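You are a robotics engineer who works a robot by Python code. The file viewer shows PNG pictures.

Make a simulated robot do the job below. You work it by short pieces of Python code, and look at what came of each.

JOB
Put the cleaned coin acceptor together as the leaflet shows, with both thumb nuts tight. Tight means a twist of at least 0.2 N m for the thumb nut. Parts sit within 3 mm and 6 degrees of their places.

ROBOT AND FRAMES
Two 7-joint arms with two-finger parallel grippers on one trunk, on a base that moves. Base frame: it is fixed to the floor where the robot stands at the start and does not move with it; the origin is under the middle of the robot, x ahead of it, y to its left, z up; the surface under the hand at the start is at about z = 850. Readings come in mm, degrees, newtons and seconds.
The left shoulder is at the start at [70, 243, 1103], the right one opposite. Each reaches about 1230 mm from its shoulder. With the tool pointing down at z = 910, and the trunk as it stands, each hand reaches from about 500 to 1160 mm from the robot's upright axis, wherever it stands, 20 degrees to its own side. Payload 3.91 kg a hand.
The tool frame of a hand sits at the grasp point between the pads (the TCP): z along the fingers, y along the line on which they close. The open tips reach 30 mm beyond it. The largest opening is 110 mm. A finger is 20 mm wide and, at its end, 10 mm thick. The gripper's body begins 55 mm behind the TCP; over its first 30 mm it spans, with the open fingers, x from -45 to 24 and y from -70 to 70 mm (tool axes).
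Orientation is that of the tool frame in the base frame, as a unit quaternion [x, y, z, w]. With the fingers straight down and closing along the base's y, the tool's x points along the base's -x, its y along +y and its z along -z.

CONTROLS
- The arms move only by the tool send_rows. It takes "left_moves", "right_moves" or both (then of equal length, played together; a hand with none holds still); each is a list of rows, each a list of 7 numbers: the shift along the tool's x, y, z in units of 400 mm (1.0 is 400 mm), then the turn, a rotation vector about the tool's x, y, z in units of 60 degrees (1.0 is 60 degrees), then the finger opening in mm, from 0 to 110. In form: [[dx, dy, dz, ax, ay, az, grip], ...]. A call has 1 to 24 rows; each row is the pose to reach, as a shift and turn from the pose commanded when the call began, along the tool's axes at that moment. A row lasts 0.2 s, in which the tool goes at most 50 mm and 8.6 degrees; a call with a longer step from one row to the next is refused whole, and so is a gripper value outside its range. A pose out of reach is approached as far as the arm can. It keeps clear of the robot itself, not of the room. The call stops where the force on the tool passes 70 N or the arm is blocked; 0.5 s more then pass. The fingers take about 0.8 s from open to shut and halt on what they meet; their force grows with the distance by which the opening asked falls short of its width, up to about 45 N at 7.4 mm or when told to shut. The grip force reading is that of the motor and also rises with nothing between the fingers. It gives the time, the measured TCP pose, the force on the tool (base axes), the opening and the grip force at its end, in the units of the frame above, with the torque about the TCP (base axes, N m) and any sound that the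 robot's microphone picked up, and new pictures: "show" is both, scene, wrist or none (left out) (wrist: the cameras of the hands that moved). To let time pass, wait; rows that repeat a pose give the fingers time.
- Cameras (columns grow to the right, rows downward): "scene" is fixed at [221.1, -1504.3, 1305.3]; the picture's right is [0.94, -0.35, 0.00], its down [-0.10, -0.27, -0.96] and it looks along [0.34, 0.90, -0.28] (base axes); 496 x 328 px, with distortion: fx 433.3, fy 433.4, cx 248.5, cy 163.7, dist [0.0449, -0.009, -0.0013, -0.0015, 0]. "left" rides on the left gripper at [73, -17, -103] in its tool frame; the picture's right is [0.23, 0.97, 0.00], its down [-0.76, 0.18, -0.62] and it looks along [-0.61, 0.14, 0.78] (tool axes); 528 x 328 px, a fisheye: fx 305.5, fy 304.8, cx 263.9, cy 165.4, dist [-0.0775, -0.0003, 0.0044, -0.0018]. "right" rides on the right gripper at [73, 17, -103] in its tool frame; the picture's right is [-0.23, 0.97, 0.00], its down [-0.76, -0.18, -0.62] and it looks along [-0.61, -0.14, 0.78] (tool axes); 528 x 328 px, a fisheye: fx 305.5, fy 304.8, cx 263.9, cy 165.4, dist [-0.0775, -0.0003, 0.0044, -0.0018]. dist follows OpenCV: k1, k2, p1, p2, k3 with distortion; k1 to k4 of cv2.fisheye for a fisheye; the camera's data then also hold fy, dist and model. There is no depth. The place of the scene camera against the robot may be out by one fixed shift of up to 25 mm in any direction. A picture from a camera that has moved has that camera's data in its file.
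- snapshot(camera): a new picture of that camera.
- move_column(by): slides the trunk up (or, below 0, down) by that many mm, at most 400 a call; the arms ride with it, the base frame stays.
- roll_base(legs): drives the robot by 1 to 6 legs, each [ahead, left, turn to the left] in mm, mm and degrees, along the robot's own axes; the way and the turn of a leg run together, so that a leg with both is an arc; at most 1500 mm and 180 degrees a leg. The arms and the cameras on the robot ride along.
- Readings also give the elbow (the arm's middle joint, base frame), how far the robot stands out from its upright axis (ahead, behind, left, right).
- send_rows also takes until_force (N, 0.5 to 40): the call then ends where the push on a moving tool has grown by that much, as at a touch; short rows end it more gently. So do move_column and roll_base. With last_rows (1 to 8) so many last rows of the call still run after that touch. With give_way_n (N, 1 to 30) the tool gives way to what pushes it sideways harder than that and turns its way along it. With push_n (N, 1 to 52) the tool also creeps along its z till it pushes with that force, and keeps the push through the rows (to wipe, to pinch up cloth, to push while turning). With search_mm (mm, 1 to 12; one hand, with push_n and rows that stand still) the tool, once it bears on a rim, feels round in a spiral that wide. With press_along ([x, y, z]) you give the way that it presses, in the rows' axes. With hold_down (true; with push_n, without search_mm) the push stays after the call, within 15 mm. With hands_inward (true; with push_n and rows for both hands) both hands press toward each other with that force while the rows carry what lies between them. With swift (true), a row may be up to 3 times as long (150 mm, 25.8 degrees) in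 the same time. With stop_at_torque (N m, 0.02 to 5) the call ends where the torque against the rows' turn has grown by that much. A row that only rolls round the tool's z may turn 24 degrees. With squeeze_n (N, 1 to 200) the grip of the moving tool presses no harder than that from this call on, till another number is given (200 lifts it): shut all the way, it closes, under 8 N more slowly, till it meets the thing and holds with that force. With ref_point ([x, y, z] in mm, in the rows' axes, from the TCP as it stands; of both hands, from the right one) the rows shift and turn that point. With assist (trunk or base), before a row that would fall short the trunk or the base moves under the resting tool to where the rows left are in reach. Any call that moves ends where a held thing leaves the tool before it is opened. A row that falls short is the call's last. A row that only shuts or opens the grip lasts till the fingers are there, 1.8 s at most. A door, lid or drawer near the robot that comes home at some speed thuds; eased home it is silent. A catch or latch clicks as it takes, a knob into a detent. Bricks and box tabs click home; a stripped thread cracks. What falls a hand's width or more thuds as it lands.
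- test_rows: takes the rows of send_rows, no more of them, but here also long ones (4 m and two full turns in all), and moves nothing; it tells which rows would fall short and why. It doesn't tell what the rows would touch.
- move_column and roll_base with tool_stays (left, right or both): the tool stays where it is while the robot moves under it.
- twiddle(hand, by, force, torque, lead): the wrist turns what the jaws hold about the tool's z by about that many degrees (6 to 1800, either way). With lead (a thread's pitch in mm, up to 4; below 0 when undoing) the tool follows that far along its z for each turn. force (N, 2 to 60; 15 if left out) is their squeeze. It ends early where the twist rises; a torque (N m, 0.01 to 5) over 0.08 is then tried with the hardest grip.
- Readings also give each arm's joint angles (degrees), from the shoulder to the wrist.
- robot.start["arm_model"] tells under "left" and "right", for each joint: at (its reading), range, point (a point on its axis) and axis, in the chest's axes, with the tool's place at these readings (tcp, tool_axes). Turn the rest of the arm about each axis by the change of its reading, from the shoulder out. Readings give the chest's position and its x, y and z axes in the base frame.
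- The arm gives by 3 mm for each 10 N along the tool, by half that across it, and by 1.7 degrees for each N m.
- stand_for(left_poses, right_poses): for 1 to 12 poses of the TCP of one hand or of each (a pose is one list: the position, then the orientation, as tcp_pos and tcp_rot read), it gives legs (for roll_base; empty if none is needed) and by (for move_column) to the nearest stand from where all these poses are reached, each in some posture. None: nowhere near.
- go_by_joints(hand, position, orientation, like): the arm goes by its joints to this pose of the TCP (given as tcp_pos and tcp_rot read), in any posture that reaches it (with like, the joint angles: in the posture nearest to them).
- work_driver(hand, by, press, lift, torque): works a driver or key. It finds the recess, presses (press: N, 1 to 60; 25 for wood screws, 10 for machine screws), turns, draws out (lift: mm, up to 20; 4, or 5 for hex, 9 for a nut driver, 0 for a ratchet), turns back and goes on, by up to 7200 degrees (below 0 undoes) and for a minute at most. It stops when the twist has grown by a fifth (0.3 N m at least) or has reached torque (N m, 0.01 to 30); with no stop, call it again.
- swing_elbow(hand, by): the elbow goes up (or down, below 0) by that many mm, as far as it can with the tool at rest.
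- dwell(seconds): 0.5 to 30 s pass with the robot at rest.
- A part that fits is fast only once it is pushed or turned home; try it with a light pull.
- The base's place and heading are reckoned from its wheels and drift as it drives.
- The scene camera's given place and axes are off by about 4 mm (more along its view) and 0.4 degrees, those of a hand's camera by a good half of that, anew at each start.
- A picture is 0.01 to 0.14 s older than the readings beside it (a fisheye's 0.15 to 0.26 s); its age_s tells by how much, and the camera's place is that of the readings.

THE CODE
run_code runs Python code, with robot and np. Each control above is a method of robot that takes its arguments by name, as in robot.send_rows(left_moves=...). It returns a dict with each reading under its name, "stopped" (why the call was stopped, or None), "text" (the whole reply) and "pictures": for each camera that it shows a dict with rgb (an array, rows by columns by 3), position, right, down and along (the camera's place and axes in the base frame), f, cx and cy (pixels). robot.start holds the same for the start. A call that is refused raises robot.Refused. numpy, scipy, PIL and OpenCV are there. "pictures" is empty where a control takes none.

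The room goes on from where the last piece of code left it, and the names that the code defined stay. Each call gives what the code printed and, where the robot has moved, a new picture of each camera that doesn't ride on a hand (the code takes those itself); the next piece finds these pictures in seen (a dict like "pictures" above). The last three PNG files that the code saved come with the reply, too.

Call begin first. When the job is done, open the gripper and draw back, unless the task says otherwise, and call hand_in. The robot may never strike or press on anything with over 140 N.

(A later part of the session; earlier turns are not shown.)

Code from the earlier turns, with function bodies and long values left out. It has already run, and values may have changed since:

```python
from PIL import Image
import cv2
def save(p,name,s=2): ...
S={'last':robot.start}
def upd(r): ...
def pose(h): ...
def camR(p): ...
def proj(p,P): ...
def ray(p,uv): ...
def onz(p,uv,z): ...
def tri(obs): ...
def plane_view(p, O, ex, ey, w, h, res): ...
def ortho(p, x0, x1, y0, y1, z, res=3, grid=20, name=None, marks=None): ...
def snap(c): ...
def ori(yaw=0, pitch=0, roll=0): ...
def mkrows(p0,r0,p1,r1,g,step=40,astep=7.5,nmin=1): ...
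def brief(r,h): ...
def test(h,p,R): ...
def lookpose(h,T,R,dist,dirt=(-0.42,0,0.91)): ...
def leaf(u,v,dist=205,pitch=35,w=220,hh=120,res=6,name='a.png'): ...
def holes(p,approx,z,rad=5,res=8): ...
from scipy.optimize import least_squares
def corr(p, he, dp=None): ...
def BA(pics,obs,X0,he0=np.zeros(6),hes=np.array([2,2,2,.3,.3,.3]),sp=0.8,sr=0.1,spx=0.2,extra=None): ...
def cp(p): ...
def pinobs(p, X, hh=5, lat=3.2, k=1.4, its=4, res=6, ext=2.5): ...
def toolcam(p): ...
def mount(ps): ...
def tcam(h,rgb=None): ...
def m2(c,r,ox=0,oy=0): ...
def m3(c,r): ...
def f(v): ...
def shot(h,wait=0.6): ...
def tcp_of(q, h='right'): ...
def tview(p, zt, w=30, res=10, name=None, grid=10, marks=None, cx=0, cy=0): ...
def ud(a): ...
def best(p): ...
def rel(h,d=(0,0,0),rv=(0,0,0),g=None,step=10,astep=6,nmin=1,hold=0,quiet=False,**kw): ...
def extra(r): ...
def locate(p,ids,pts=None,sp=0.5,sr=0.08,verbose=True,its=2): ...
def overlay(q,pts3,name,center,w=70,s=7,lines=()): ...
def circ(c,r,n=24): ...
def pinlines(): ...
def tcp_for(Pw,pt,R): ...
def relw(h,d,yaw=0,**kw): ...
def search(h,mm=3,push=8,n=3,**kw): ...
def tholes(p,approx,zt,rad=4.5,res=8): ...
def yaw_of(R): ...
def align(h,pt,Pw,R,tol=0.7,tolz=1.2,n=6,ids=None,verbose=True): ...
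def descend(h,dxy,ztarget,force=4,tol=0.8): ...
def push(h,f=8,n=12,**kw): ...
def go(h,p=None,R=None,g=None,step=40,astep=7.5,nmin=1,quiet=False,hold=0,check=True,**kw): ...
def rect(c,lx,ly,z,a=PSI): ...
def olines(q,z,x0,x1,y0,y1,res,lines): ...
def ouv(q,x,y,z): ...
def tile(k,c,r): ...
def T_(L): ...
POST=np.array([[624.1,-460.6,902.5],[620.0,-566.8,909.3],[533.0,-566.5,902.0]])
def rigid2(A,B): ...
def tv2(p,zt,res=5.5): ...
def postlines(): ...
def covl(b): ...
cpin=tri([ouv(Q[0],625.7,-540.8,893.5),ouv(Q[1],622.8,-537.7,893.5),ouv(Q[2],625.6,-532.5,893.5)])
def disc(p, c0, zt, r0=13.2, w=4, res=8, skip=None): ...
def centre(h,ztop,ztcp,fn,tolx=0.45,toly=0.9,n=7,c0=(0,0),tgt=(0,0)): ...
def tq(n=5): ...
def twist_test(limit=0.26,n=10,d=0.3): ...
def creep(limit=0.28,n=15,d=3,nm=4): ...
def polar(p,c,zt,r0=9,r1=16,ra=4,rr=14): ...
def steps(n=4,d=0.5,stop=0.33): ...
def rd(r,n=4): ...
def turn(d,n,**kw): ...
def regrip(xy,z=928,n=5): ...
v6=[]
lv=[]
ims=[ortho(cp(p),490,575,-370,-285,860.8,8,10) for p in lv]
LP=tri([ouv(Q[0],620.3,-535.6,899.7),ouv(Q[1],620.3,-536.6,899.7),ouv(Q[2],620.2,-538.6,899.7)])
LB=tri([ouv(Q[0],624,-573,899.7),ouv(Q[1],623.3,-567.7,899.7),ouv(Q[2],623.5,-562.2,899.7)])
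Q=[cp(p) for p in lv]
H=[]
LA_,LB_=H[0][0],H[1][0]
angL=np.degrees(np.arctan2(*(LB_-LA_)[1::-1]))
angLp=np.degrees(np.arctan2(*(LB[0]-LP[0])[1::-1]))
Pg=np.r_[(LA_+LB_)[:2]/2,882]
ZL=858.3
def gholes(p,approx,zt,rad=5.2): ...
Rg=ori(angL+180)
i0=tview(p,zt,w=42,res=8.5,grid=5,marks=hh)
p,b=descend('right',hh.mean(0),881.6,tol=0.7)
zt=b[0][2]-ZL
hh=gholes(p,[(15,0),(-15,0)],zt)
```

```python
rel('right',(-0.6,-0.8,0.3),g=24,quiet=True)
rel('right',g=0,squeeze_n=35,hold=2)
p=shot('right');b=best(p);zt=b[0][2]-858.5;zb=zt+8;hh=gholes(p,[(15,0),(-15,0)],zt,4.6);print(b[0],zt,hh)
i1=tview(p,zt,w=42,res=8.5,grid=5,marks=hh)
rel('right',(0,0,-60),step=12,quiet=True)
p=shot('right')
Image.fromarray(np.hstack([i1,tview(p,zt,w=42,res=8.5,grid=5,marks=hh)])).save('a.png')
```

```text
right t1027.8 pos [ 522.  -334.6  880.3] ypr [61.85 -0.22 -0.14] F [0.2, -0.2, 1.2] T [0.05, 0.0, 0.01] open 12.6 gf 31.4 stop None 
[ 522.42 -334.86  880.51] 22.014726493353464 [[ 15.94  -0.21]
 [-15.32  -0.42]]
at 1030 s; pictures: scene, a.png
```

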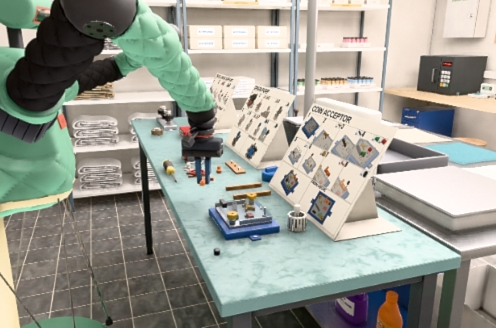

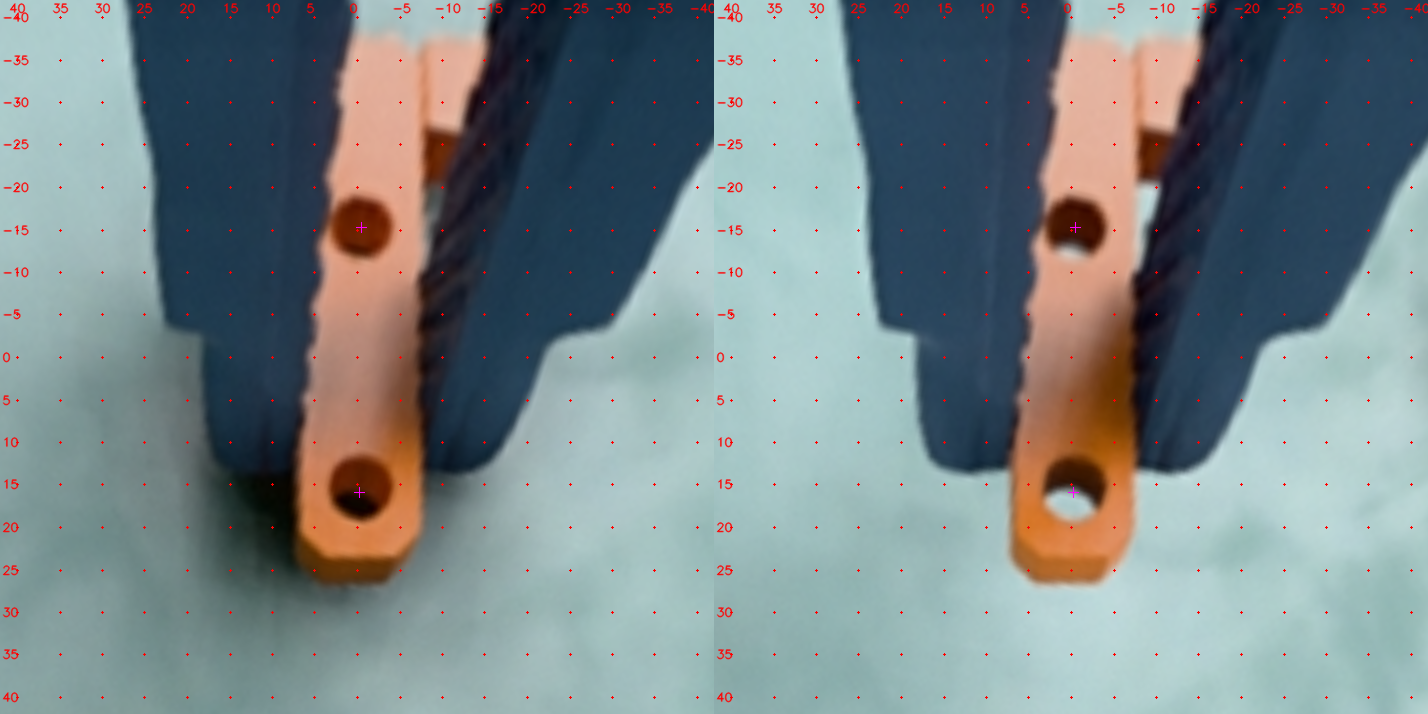

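```python
pt=np.array([15.5,-0.4,zb]);Rp=ori(88.9);POST[1][:2]=[620.4,-566.7];Pw=np.r_[POST[1][:2],912.5]
Ph=tcp_for(Pw,pt,Rp)
go('right',pose('right')[0]+[0,0,45],quiet=True)
go('right',Ph+[0,0,42],Rp,quiet=True)
go('right',Ph+[0,0,8],Rp,step=15,quiet=True)
p,q,b,e=align('right',pt,Pw,Rp,tol=0.7,n=8)
overlay(q,[b[0]+b[1].apply(pt)],'a.png',Pw+[0,10,-10],w=70,s=7,lines=pinlines()+postlines())
```

```text
err [-0.99 -0.01 -8.42] rot [-0.05  0.12 -0.06]
err [-2.17 -1.    1.82] rot [-0.04  0.19 -0.11]
err [ 1.88 -1.39 -0.1 ] rot [-0.08  0.24 -0.02]
err [ 0.57  1.2  -0.81] rot [-0.02  0.11 -0.01]
err [-0.31  0.1   0.09] rot [-0.01  0.14 -0.07]
at 1040 s; pictures: scene, a.png
```

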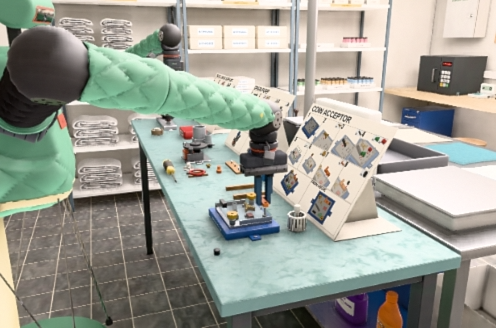

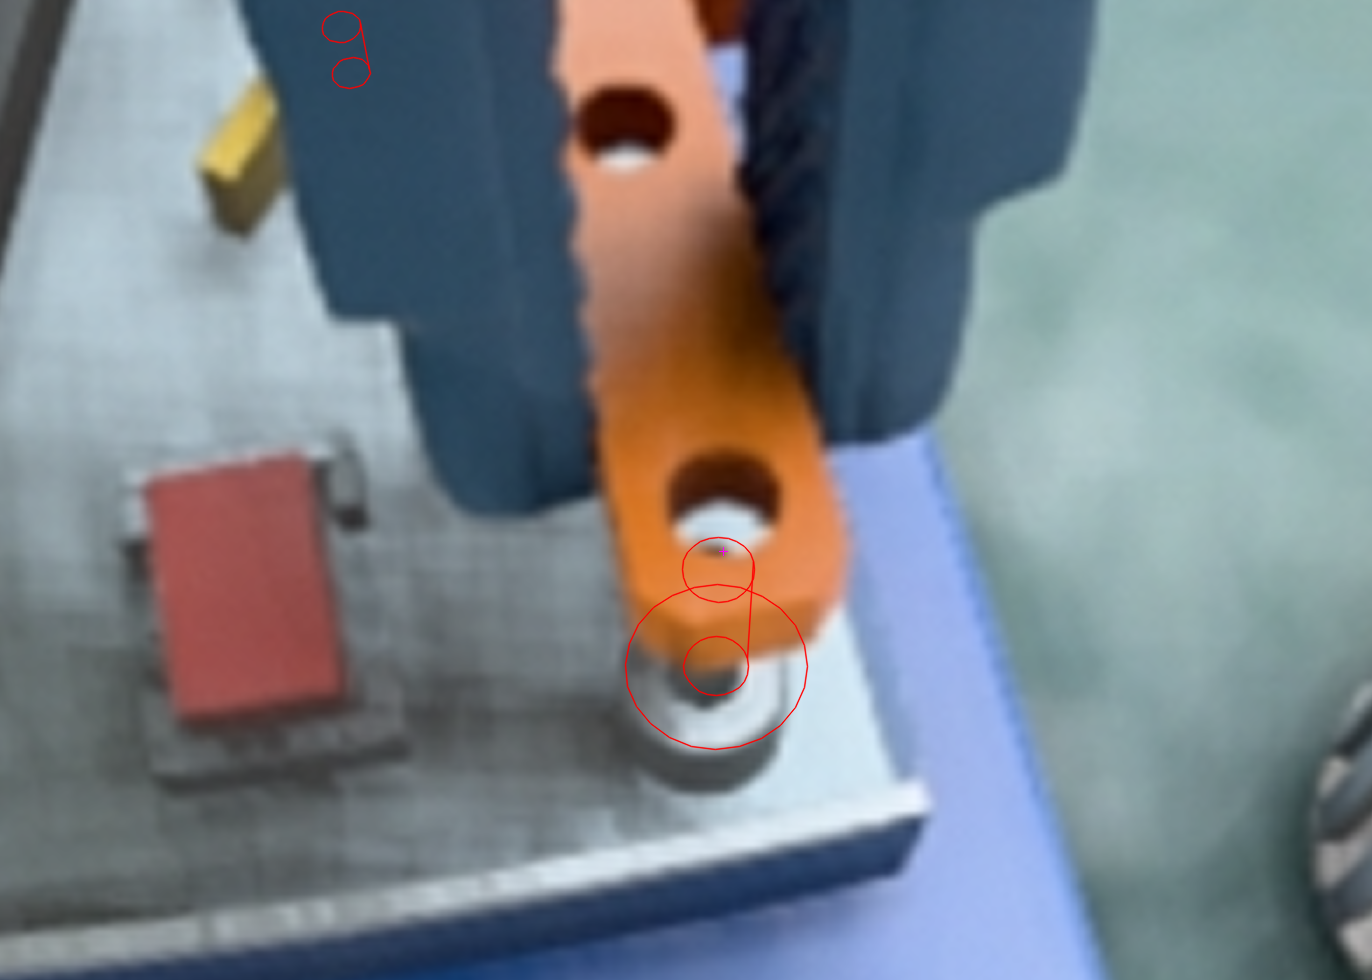

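```python
relw('right',(-0.9,-0.5,-10),step=0.8,until_force=3)
p=shot('right');q=cp(p);b=best(p);print(b[0]+b[1].apply(pt),S['last']['right_mean force'])
overlay(q,[b[0]+b[1].apply(pt)],'a.png',Pw+[0,10,-10],w=70,s=7,lines=[])
```

```text
right t1041.5 pos [ 620.9 -551.2  939.9] ypr [88.87  0.08 -0.08] F [-1.7, -1.4, 2.1] T [-0.04, 0.11, -0.02] open 12.6 gf 31.4 stop stopped in row 7 (right hand): the force on the tool changed by as much as was asked; the commanded pose now lies on the row's line, as far along as the tool got 
[ 621.34 -566.58  909.71] [-1.78, -0.23, 0.74]
at 1042 s; pictures: scene, a.png
```

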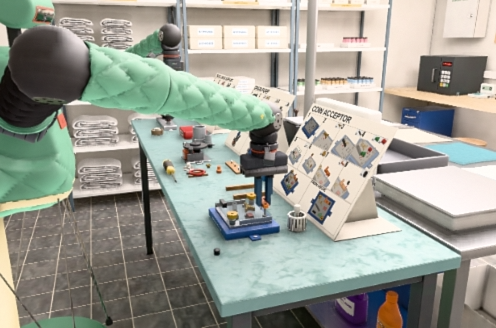

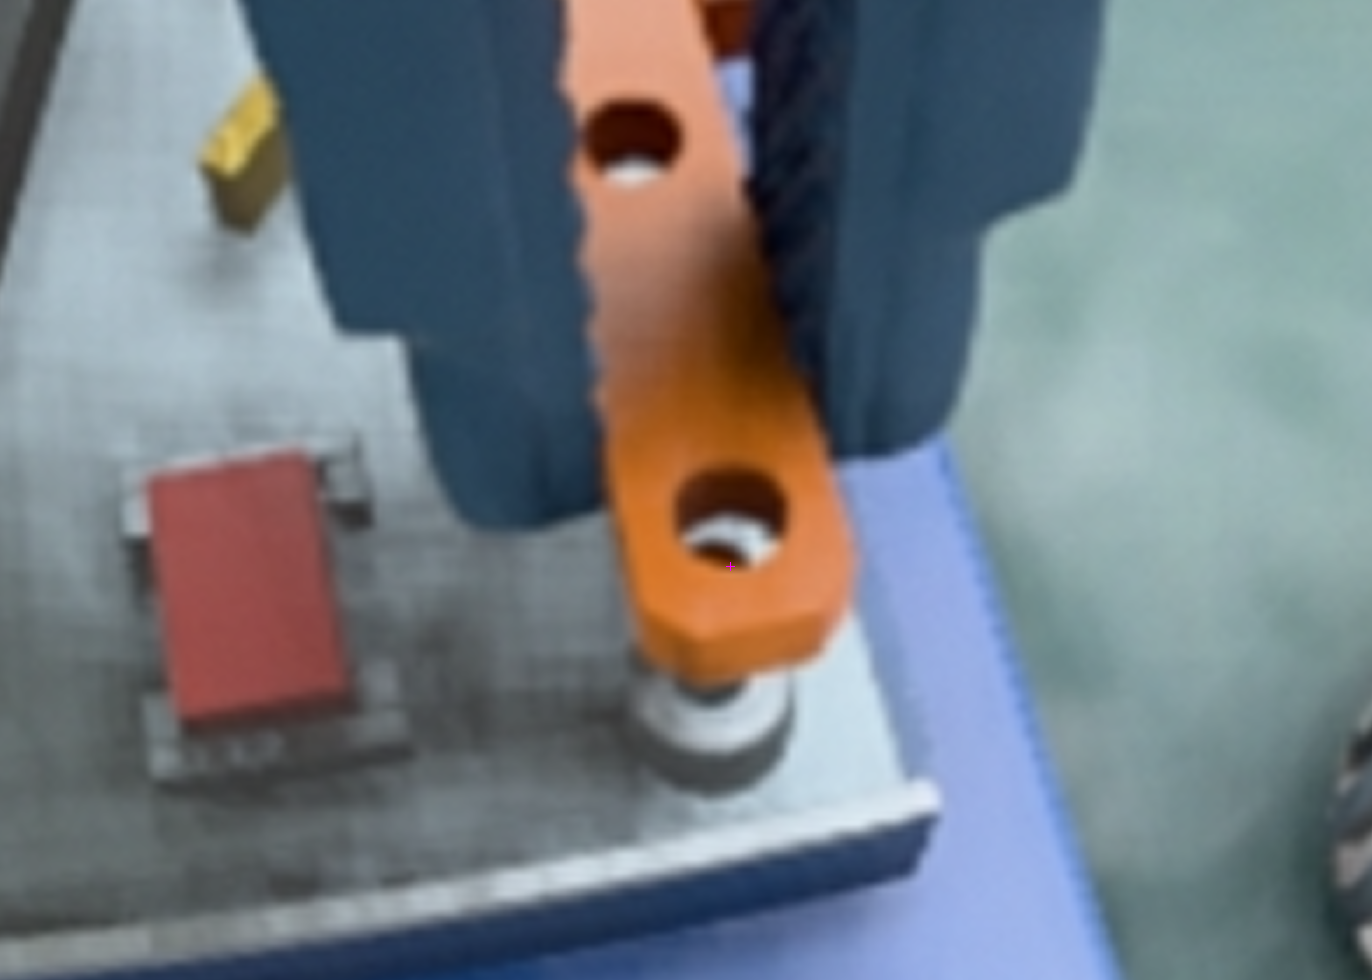

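```python
relw('right',(-1.5,-0.3,0),quiet=True,hold=2);print(S['last']['right_mean force'])
relw('right',(0,0,-18),step=0.8,until_force=4)
p=shot('right');q=cp(p);b=best(p);print(b[0]+b[1].apply(pt),S['last']['right_mean force'])
overlay(q,[b[0]+b[1].apply(pt)],'a.png',Pw+[0,10,-10],w=70,s=7,lines=[])
```

```text
[0.08, -0.29, 0.04]
right t1047.6 pos [ 618.4 -550.8  923.7] ypr [88.7   0.   -0.16] F [1.3, -0.7, 2.7] T [0.03, -0.08, 0.0] open 12.6 gf 31.5 stop None 
[ 618.62 -566.48  893.46] [0.25, -0.18, 2.51]
at 1048 s; pictures: scene, a.png
```

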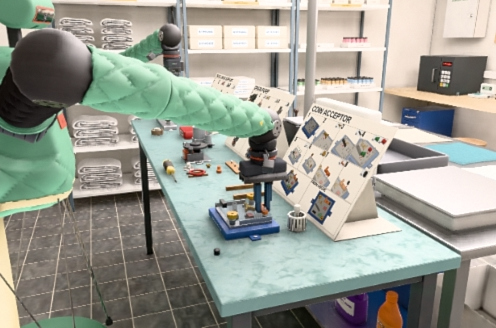

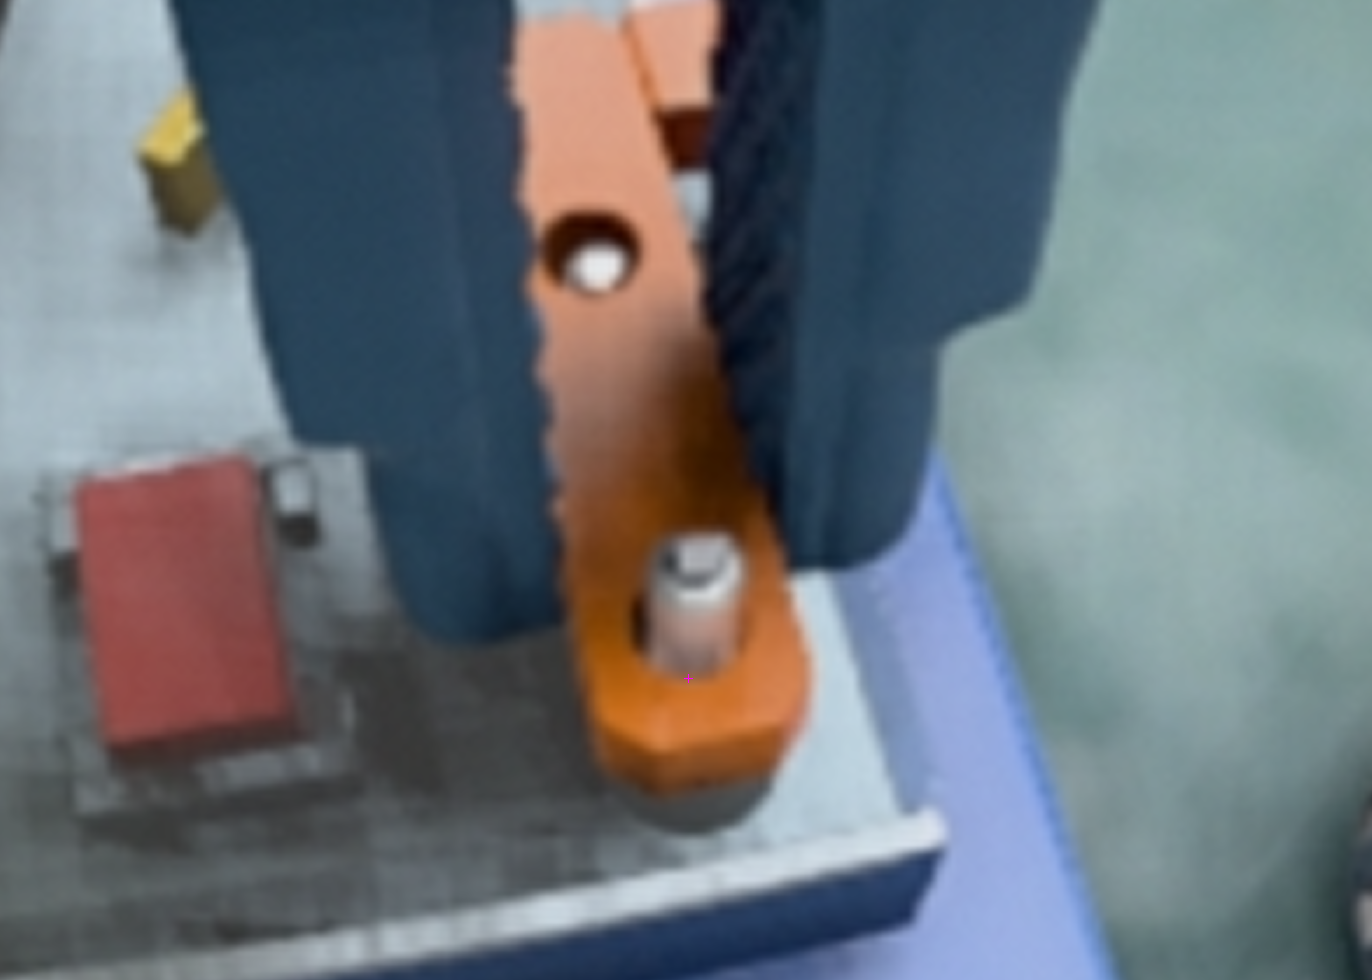

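```python
rel('right',(0,0,-0.6),quiet=True)
rel('right',g=21,hold=1,quiet=True)
rel('right',(0,0,-20),step=4,quiet=True)
rel('right',(0,0,-35),step=15,quiet=True)
go('right',[520,-640,985],ori(45),quiet=True,g=70)
kv=[]
for yaw,pitch,dist in [(60,0,190),(90,35,200),(-20,-10,190),(-20,20,190)]:
    R=ori(yaw,pitch);P=lookpose('right',[468,-650,858],R,dist,(-0.45,-0.05,0.89));P[2]=max(P[2],935);print(P);go('right',P,R,g=70,quiet=True);kv.append(shot('right'))
Image.fromarray(np.hstack([ortho(cp(p),450,488,-668,-634,864,11,5) for p in kv])).save('a.png')
Image.fromarray(np.hstack([overlay(cp(kv[k]),[],None,[468,-650,858],w=22,s=12) for k in (1,3)])).save('b.png');print(cp(kv[1])['position'],cp(kv[3])['position'])
```

```text
[ 468.17 -664.68  935.  ]
[ 474.99 -707.2   935.  ]
[ 464.58 -656.72  935.  ]
[ 432.97 -645.22  935.  ]
[ 463.36 -825.09  977.03] [ 341.17 -597.4  1008.46]
at 1065 s; pictures: scene, a.png, b.png
```

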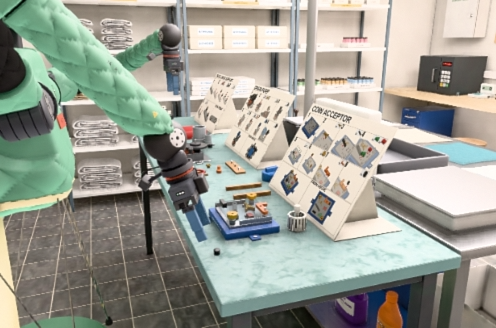

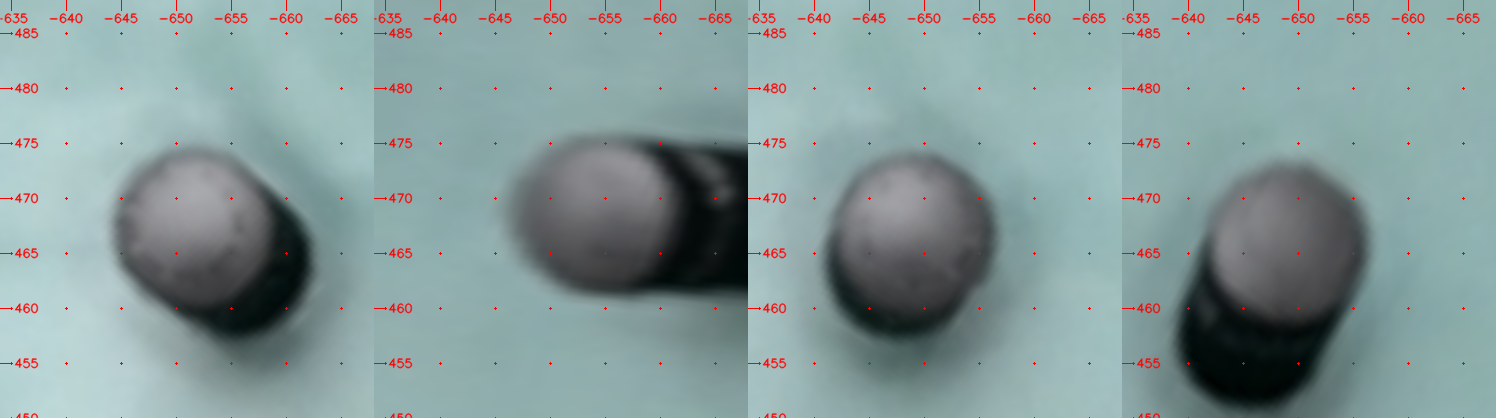

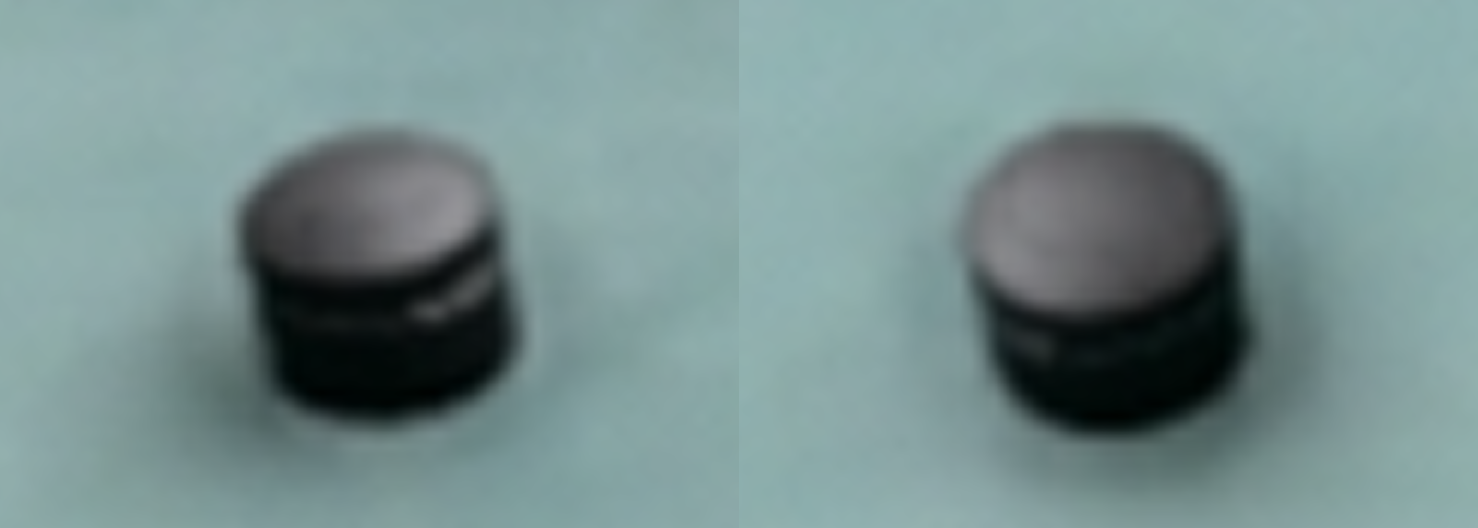

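```python
Q=[cp(p) for p in kv]
K=tri([ouv(Q[0],467.3,-651.7,864),ouv(Q[1],468.4,-653.9,864),ouv(Q[2],466.9,-649.3,864),ouv(Q[3],466,-649.1,864)]);print(K)
ZK=K[0][2]
Pg=np.r_[K[0][:2],882.5];Rg=ori(45)
go('right',Pg+[0,0,60],ori(0),g=30,quiet=True)
go('right',Pg+[0,0,55],Rg,quiet=True)
go('right',Pg+[0,0,15],Rg,step=15,quiet=True)
p=shot('right');b=best(p);zt=b[0][2]-ZK;print(b[0],zt)
def cap(p,c0,zt):
    # fit the far and side rim of the cap against the green table
    t=tcam('right',p['rgb']);c=np.array(c0,float)
    for it in range(4):
        pts=[]
        for a in np.radians(np.arange(110,251,10)):
            u=np.array([np.cos(a),np.sin(a)]);r=np.arange(3,11.5,0.1);P=np.c_[c+r[:,None]*u,np.full(len(r),zt)]
            uv=proj(t,P).astype(np.float32);v=cv2.remap(p['rgb'],uv[None,:,0],uv[None,:,1],cv2.INTER_LINEAR)[0].astype(float)
            g=v[:,1]-v[:,0];th=(g[:8].mean()+g[-8:].mean())/2
            if g[-8:].mean()-g[:8].mean()<8: continue
            pts.append(c+r[np.argmax(g>th)]*u)
        pts=np.array(pts);c=least_squares(lambda x:np.linalg.norm(pts-x,axis=1)-7.15,c,loss='soft_l1',f_scale=0.3).x
    return c
c=cap(p,(0,0),zt);print(c)
i0=tview(p,zt,w=20,res=16,grid=5,marks=[c])
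p,b=descend('right',c,882.5)
zt=b[0][2]-ZK;c=cap(p,(0,0),zt);print(zt,c)
Image.fromarray(np.hstack([i0,tview(p,zt,w=20,res=16,grid=5,marks=[c])])).save('a.png')
```

```text
(array([ 468.18, -650.05,  861.16]), [0.75, 0.61, 1.01, 0.32])
[ 469.05 -649.05  899.01] 37.85467977542794
[ 0.27 -0.54]
at [ 468.32 -650.48  881.93]
20.76950415302406 [-0.58 -1.14]
at 1074 s; pictures: scene, a.png
```

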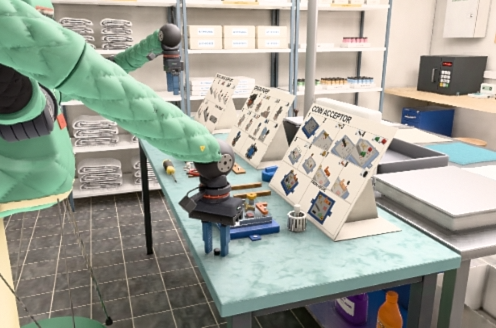

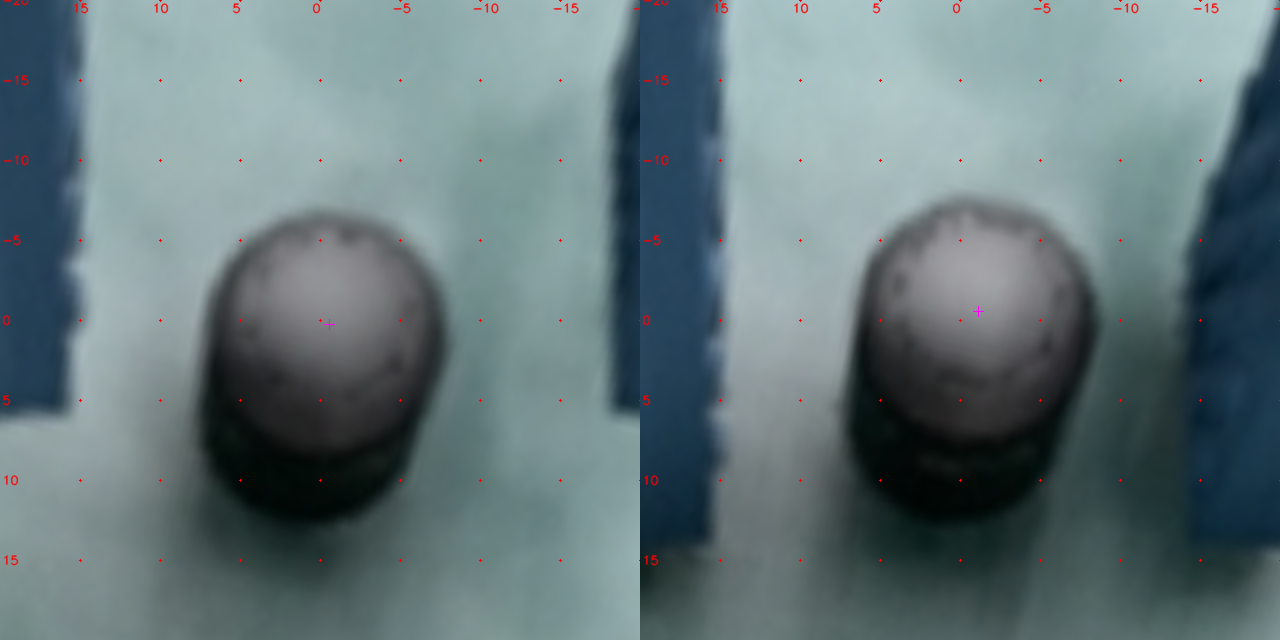

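```python
rel('right',(0,-0.7,-0.3),g=22,quiet=True)
rel('right',g=0,squeeze_n=42,hold=3)
p=shot('right');b=best(p);zt=b[0][2]-ZK;zb=b[0][2]-850.5;print(b[0],zt,zb)
i1=tview(p,zt,w=15,res=16,grid=5)
rel('right',(0,0,-60),step=12,quiet=True)
p=shot('right');pcap=p
Image.fromarray(np.hstack([i1,tview(p,zt,w=15,res=16,grid=5),tview(p,zb,w=15,res=16,grid=5)])).save('a.png')
```

```text
right t1075.4 pos [ 468.2 -649.4  882.4] ypr [44.92  0.11 -0.04] F [0.2, -0.1, -0.7] T [-0.01, -0.03, -0.02] open 13.5 gf 44.8 stop None 
[ 468.08 -649.66  882.66] 21.502320259326552 32.15876490818164
at 1078 s; pictures: scene, a.png
```

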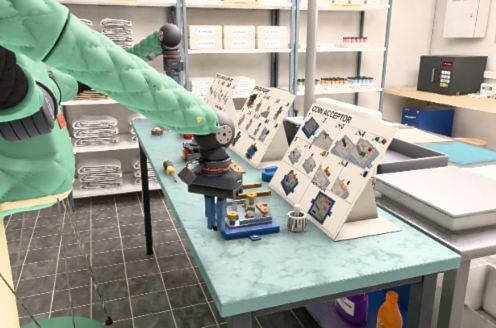

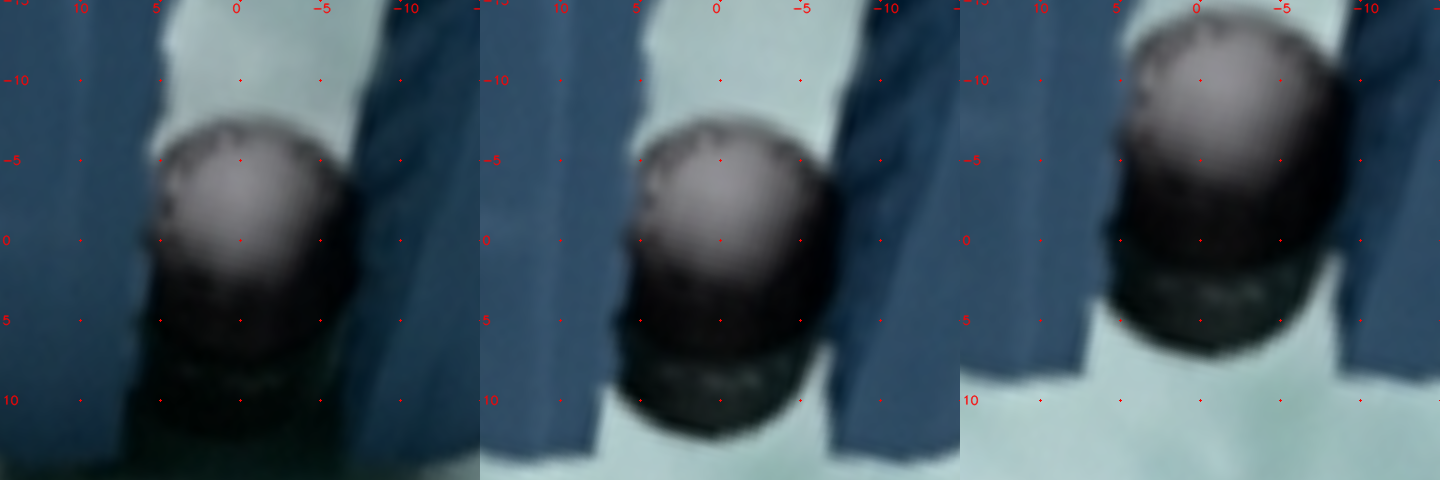

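```python
pt=np.array([-0.1,-0.4,zb]);Rp=ori(89);POST[1][:2]=[619.8,-566.9];Pw=np.r_[POST[1][:2],912.5]
Ph=tcp_for(Pw,pt,Rp)
go('right',pose('right')[0]+[0,0,45],quiet=True)
go('right',Ph+[0,0,42],Rp,quiet=True)
go('right',Ph+[0,12,14],Rp,step=15,quiet=True)
p=shot('right');q=cp(p)
def bl(): return [np.r_[circ(POST[1],2.5),circ([*POST[1][:2],901.5],2.5)]]
i0=overlay(q,[],None,POST[1],w=45,s=6,lines=pinlines()+bl())
go('right',Ph+[0,0,6],Rp,step=8,quiet=True)
p,q,b,e=align('right',pt,Pw,Rp,tol=0.6,n=9)
i1=overlay(q,[b[0]+b[1].apply(pt)],None,POST[1],w=45,s=6,lines=pinlines()+bl())
Image.fromarray(np.hstack([i0,i1])).save('a.png')
```

```text
err [-1.55  1.32 -5.46] rot [-0.03 -0.3   0.01]
err [ 1.04  1.79 -2.49] rot [ 0.07 -0.04  0.17]
err [-0.1  -0.61  0.72] rot [0.1  0.03 0.14]
err [ 0.45 -0.05 -0.8 ] rot [0.15 0.05 0.1 ]
at 1088 s; pictures: scene, a.png
```

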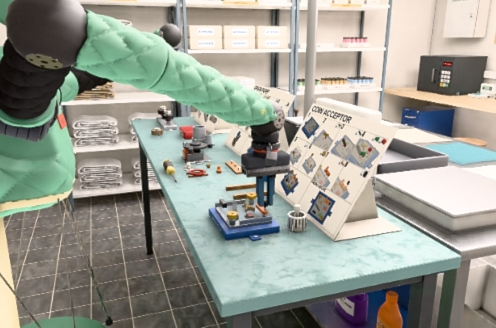

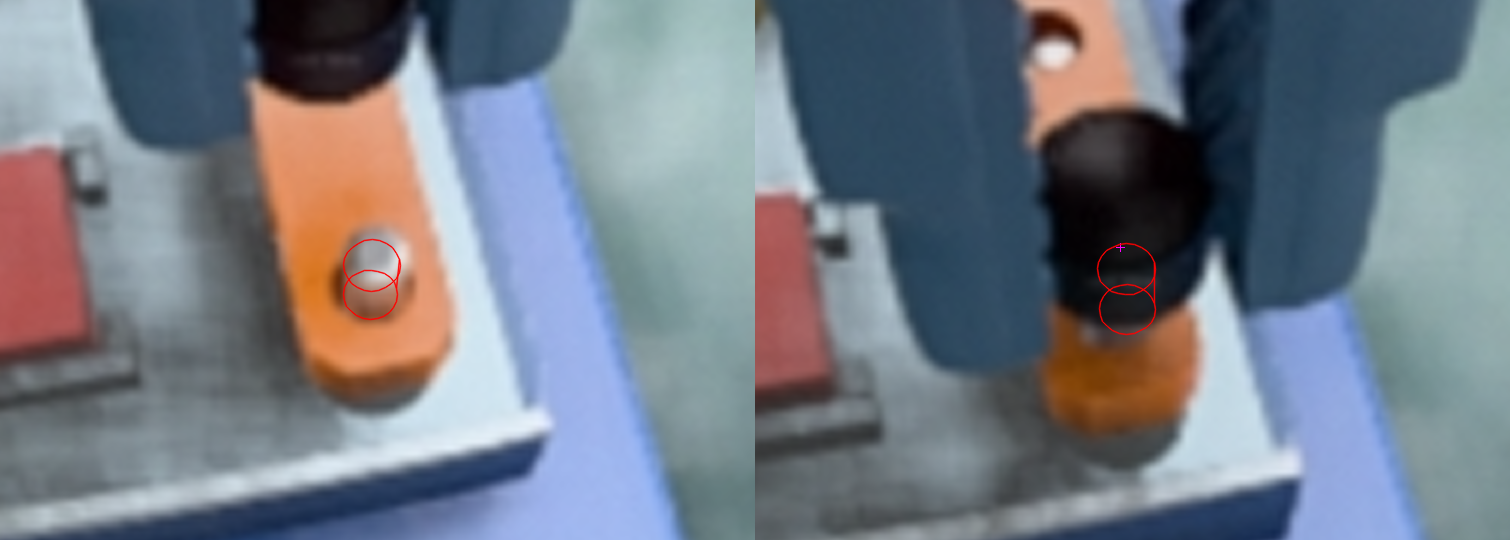

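```python
relw('right',(0.1,-0.2,-13),step=0.7,until_force=3)
p=shot('right');q=cp(p);b=best(p);print(b[0]+b[1].apply(pt),S['last']['right_mean force'])
overlay(q,[b[0]+b[1].apply(pt)],'a.png',POST[1],w=45,s=9,lines=bl())
```

```text
right t1091.8 pos [ 618.6 -565.9  935.3] ypr [88.87 -0.16 -0.16] F [0.1, -0.2, 0.4] T [0.03, -0.03, 0.01] open 13.5 gf 44.7 stop stopped in row 19 (right hand): the force on the tool changed by as much as was asked; the commanded pose now lies on the row's line, as far along as the tool got 
[ 619.55 -565.46  902.3 ] [0.68, -0.07, 0.14]
at 1092 s; pictures: scene, a.png
```

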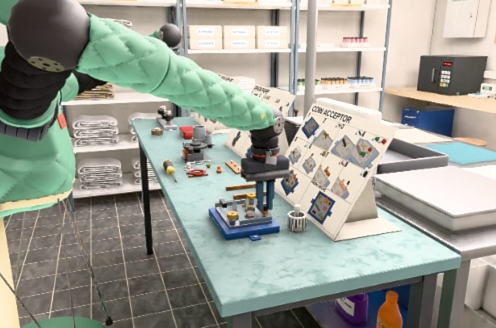

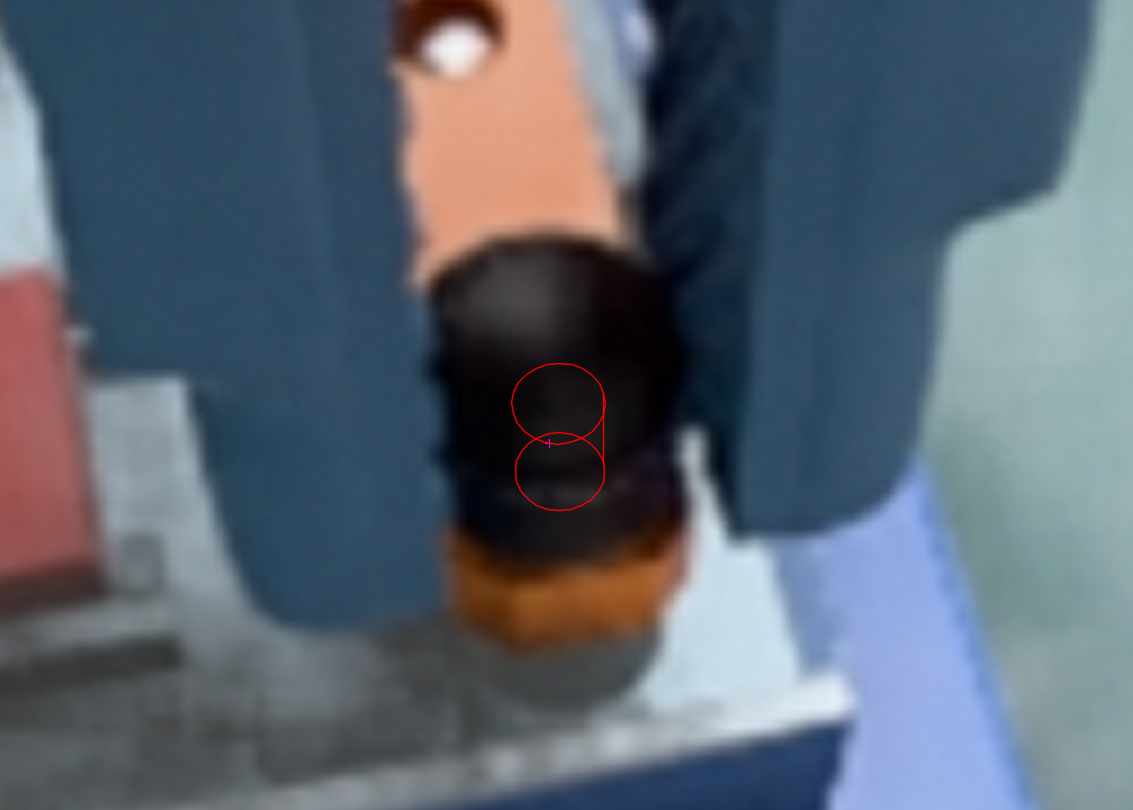

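```python
for f in (8,16):
    r=push('right',f,10)
    p=shot('right');q=cp(p);b=best(p);print(f,b[0]+b[1].apply(pt),S['last']['right_mean force'])
Image.fromarray(np.hstack([tview(pcap,zt,w=22,res=14,grid=5),tview(p,zt,w=22,res=14,grid=5)])).save('a.png')
print(r['text'])
```

```text
right t1094.6 pos [ 618.9 -565.9  935.4] ypr [88.87 -0.16 -0.16] F [0.9, -1.4, 10.5] T [0.0, -0.03, 0.0] open 13.6 gf 44.7 stop None {'heard': 'snap'}
   | heard: snap
8 [ 619.86 -565.61  902.39] [0.19, -0.55, 9.48]
right t1097.4 pos [ 618.9 -566.   935.3] ypr [88.87 -0.24 -0.08] F [-3.5, -4.0, 16.0] T [-0.08, 0.08, -0.03] open 13.6 gf 44.8 stop None 
16 [ 619.47 -566.71  902.56] [-2.32, -2.89, 15.38]
clock: 1097.4
left_tcp_pos: [560.6, 248.4, 1131.0]
left_tcp_rot: [-0.001, 1.0, 0.002, -0.001]
left_force: [0.3, 0.6, -0.4]
left_mean force: [0.15, 0.02, -0.16]
left_torque: [0.0, -0.02, 0.02]
left_opening: 110.0
left_gripper_force: 0.0
left_joint angles: [97.1, 59.6, -72.6, 128.6, 107.6, -106.0, 72.1]
left_elbow: [370.3, 691.4, 1175.4]
right_tcp_pos: [618.9, -566.0, 935.3]
right_tcp_rot: [-0.7, 0.714, -0.002, -0.001]
right_force: [-3.5, -4.0, 16.0]
right_mean force: [-1.75, -2.41, 15.33]
right_torque: [-0.08, 0.08, -0.03]
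right_opening: 13.6
right_gripper_force: 44.8
right_joint angles: [-20.9, 114.4, 4.9, 113.8, 104.7, -65.3, -62.6]
right_elbow: [182.8, -733.4, 1328.0]
right joints allow a turn about the tool's z of: [260.0, -110.0]
trunk travel left (down, up): [-573.0, 367.0]
robot x, y, heading: [1.2, 2.5, 0.3]
stands out: [684.0, 270.0, 776.0, 830.0]
chest position: [6.8, -0.0, 1127.4]
chest axes: [[1.0, 0.0, -0.0057], [0.0, 1.0, 0.0005], [0.0057, -0.0005, 1.0]]
at 1098 s; pictures: scene, a.png
```

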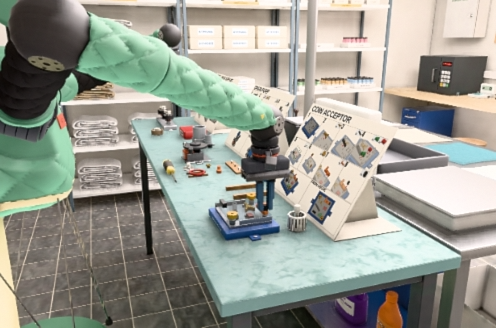

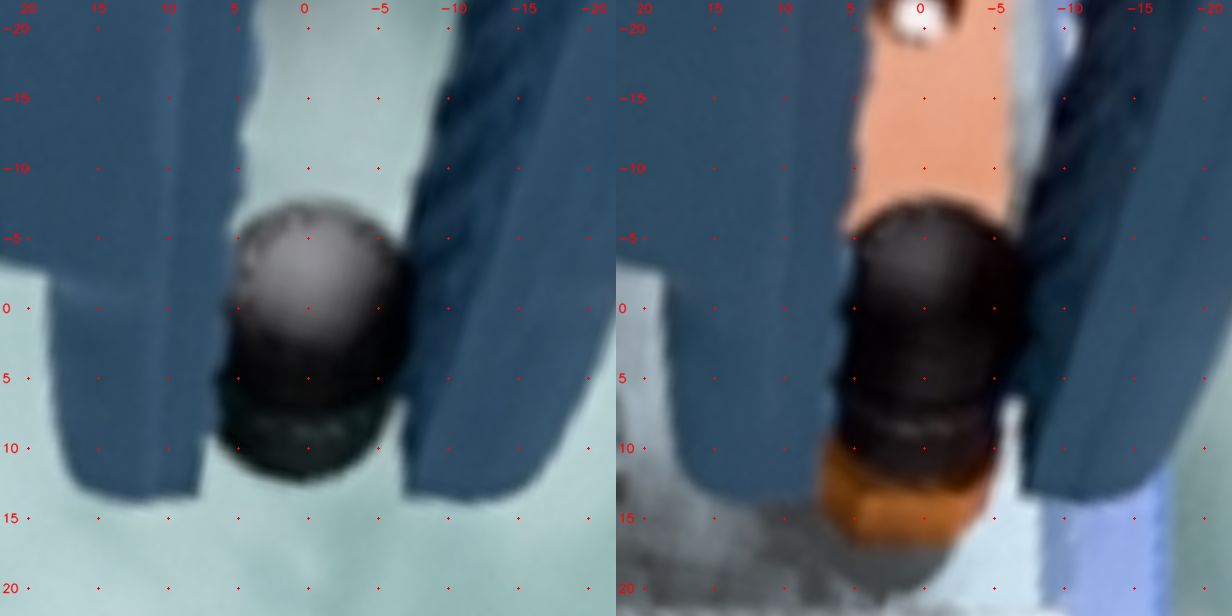

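```python
relw('right',(-0.3,-0.4,3.2),step=1,hold=2,quiet=True);print(S['last']['right_mean force'],pose('right')[0])
for k in range(10):
    r=relw('right',(0,0,0.35),hold=2,quiet=True);extra(r);F=S['last']['right_mean force'];print(F,pose('right')[0][2])
    if F[2]<-2.0 or pose('right')[0][2]>937.5: break
r=push('right',8,8)
rel('right',(0,0,-2),quiet=True)
r=rel('right',g=24,hold=1);extra(r)
rel('right',(0,0,-20),step=4,quiet=True)
rel('right',(0,0,-35),step=15,quiet=True)
fv=[]
for yaw,pitch in [(90,25),(0,-14),(0,25),(-70,15)]:
    R=ori(yaw,pitch);P=lookpose('right',[578,-515,893],R,240,(-0.45,-0.03,0.89));P[2]=max(P[2],980);go('right',P,R,g=110,quiet=True);fv.append(shot('right'))
ortho(cp(fv[1]),495,665,-615,-415,893.5,6,0,'a.png')
overlay(cp(fv[0]),[],'b.png',[578,-525,893],w=85,s=5.5)
overlay(cp(fv[2]),[],'c.png',[578,-515,893],w=85,s=5.5)
```

```text
[-0.45, -0.6, 8.87] [ 618.9 -566.1  935.1]
[0.22, -0.88, 8.31] 934.9
[-0.42, -0.2, 6.89] 934.8
[0.24, -0.72, 6.49] 932.6
[1.37, 1.77, 4.91] 932.6
[1.94, 2.4, 4.01] 932.4
[2.53, 1.3, 3.4] 932.7
[2.8, 0.52, 2.68] 932.7
[5.04, 2.15, 1.74] 932.6
[6.44, 0.15, -0.66] 932.6
[6.63, 0.12, -0.17] 932.6
right t1108.2 pos [ 619.4 -566.7  932.3] ypr [88.95 -0.24 -0.25] F [3.5, -1.3, 8.0] T [-0.04, -0.1, 0.02] open 13.6 gf 44.8 stop None 
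right t1109.5 pos [ 619.4 -566.8  932. ] ypr [88.95  0.08 -0.08] F [1.2, -1.3, -0.5] T [0.01, 0.01, -0.02] open 23.7 gf 0.0 stop None
at 1124 s; pictures: scene, a.png, b.png, c.png
```

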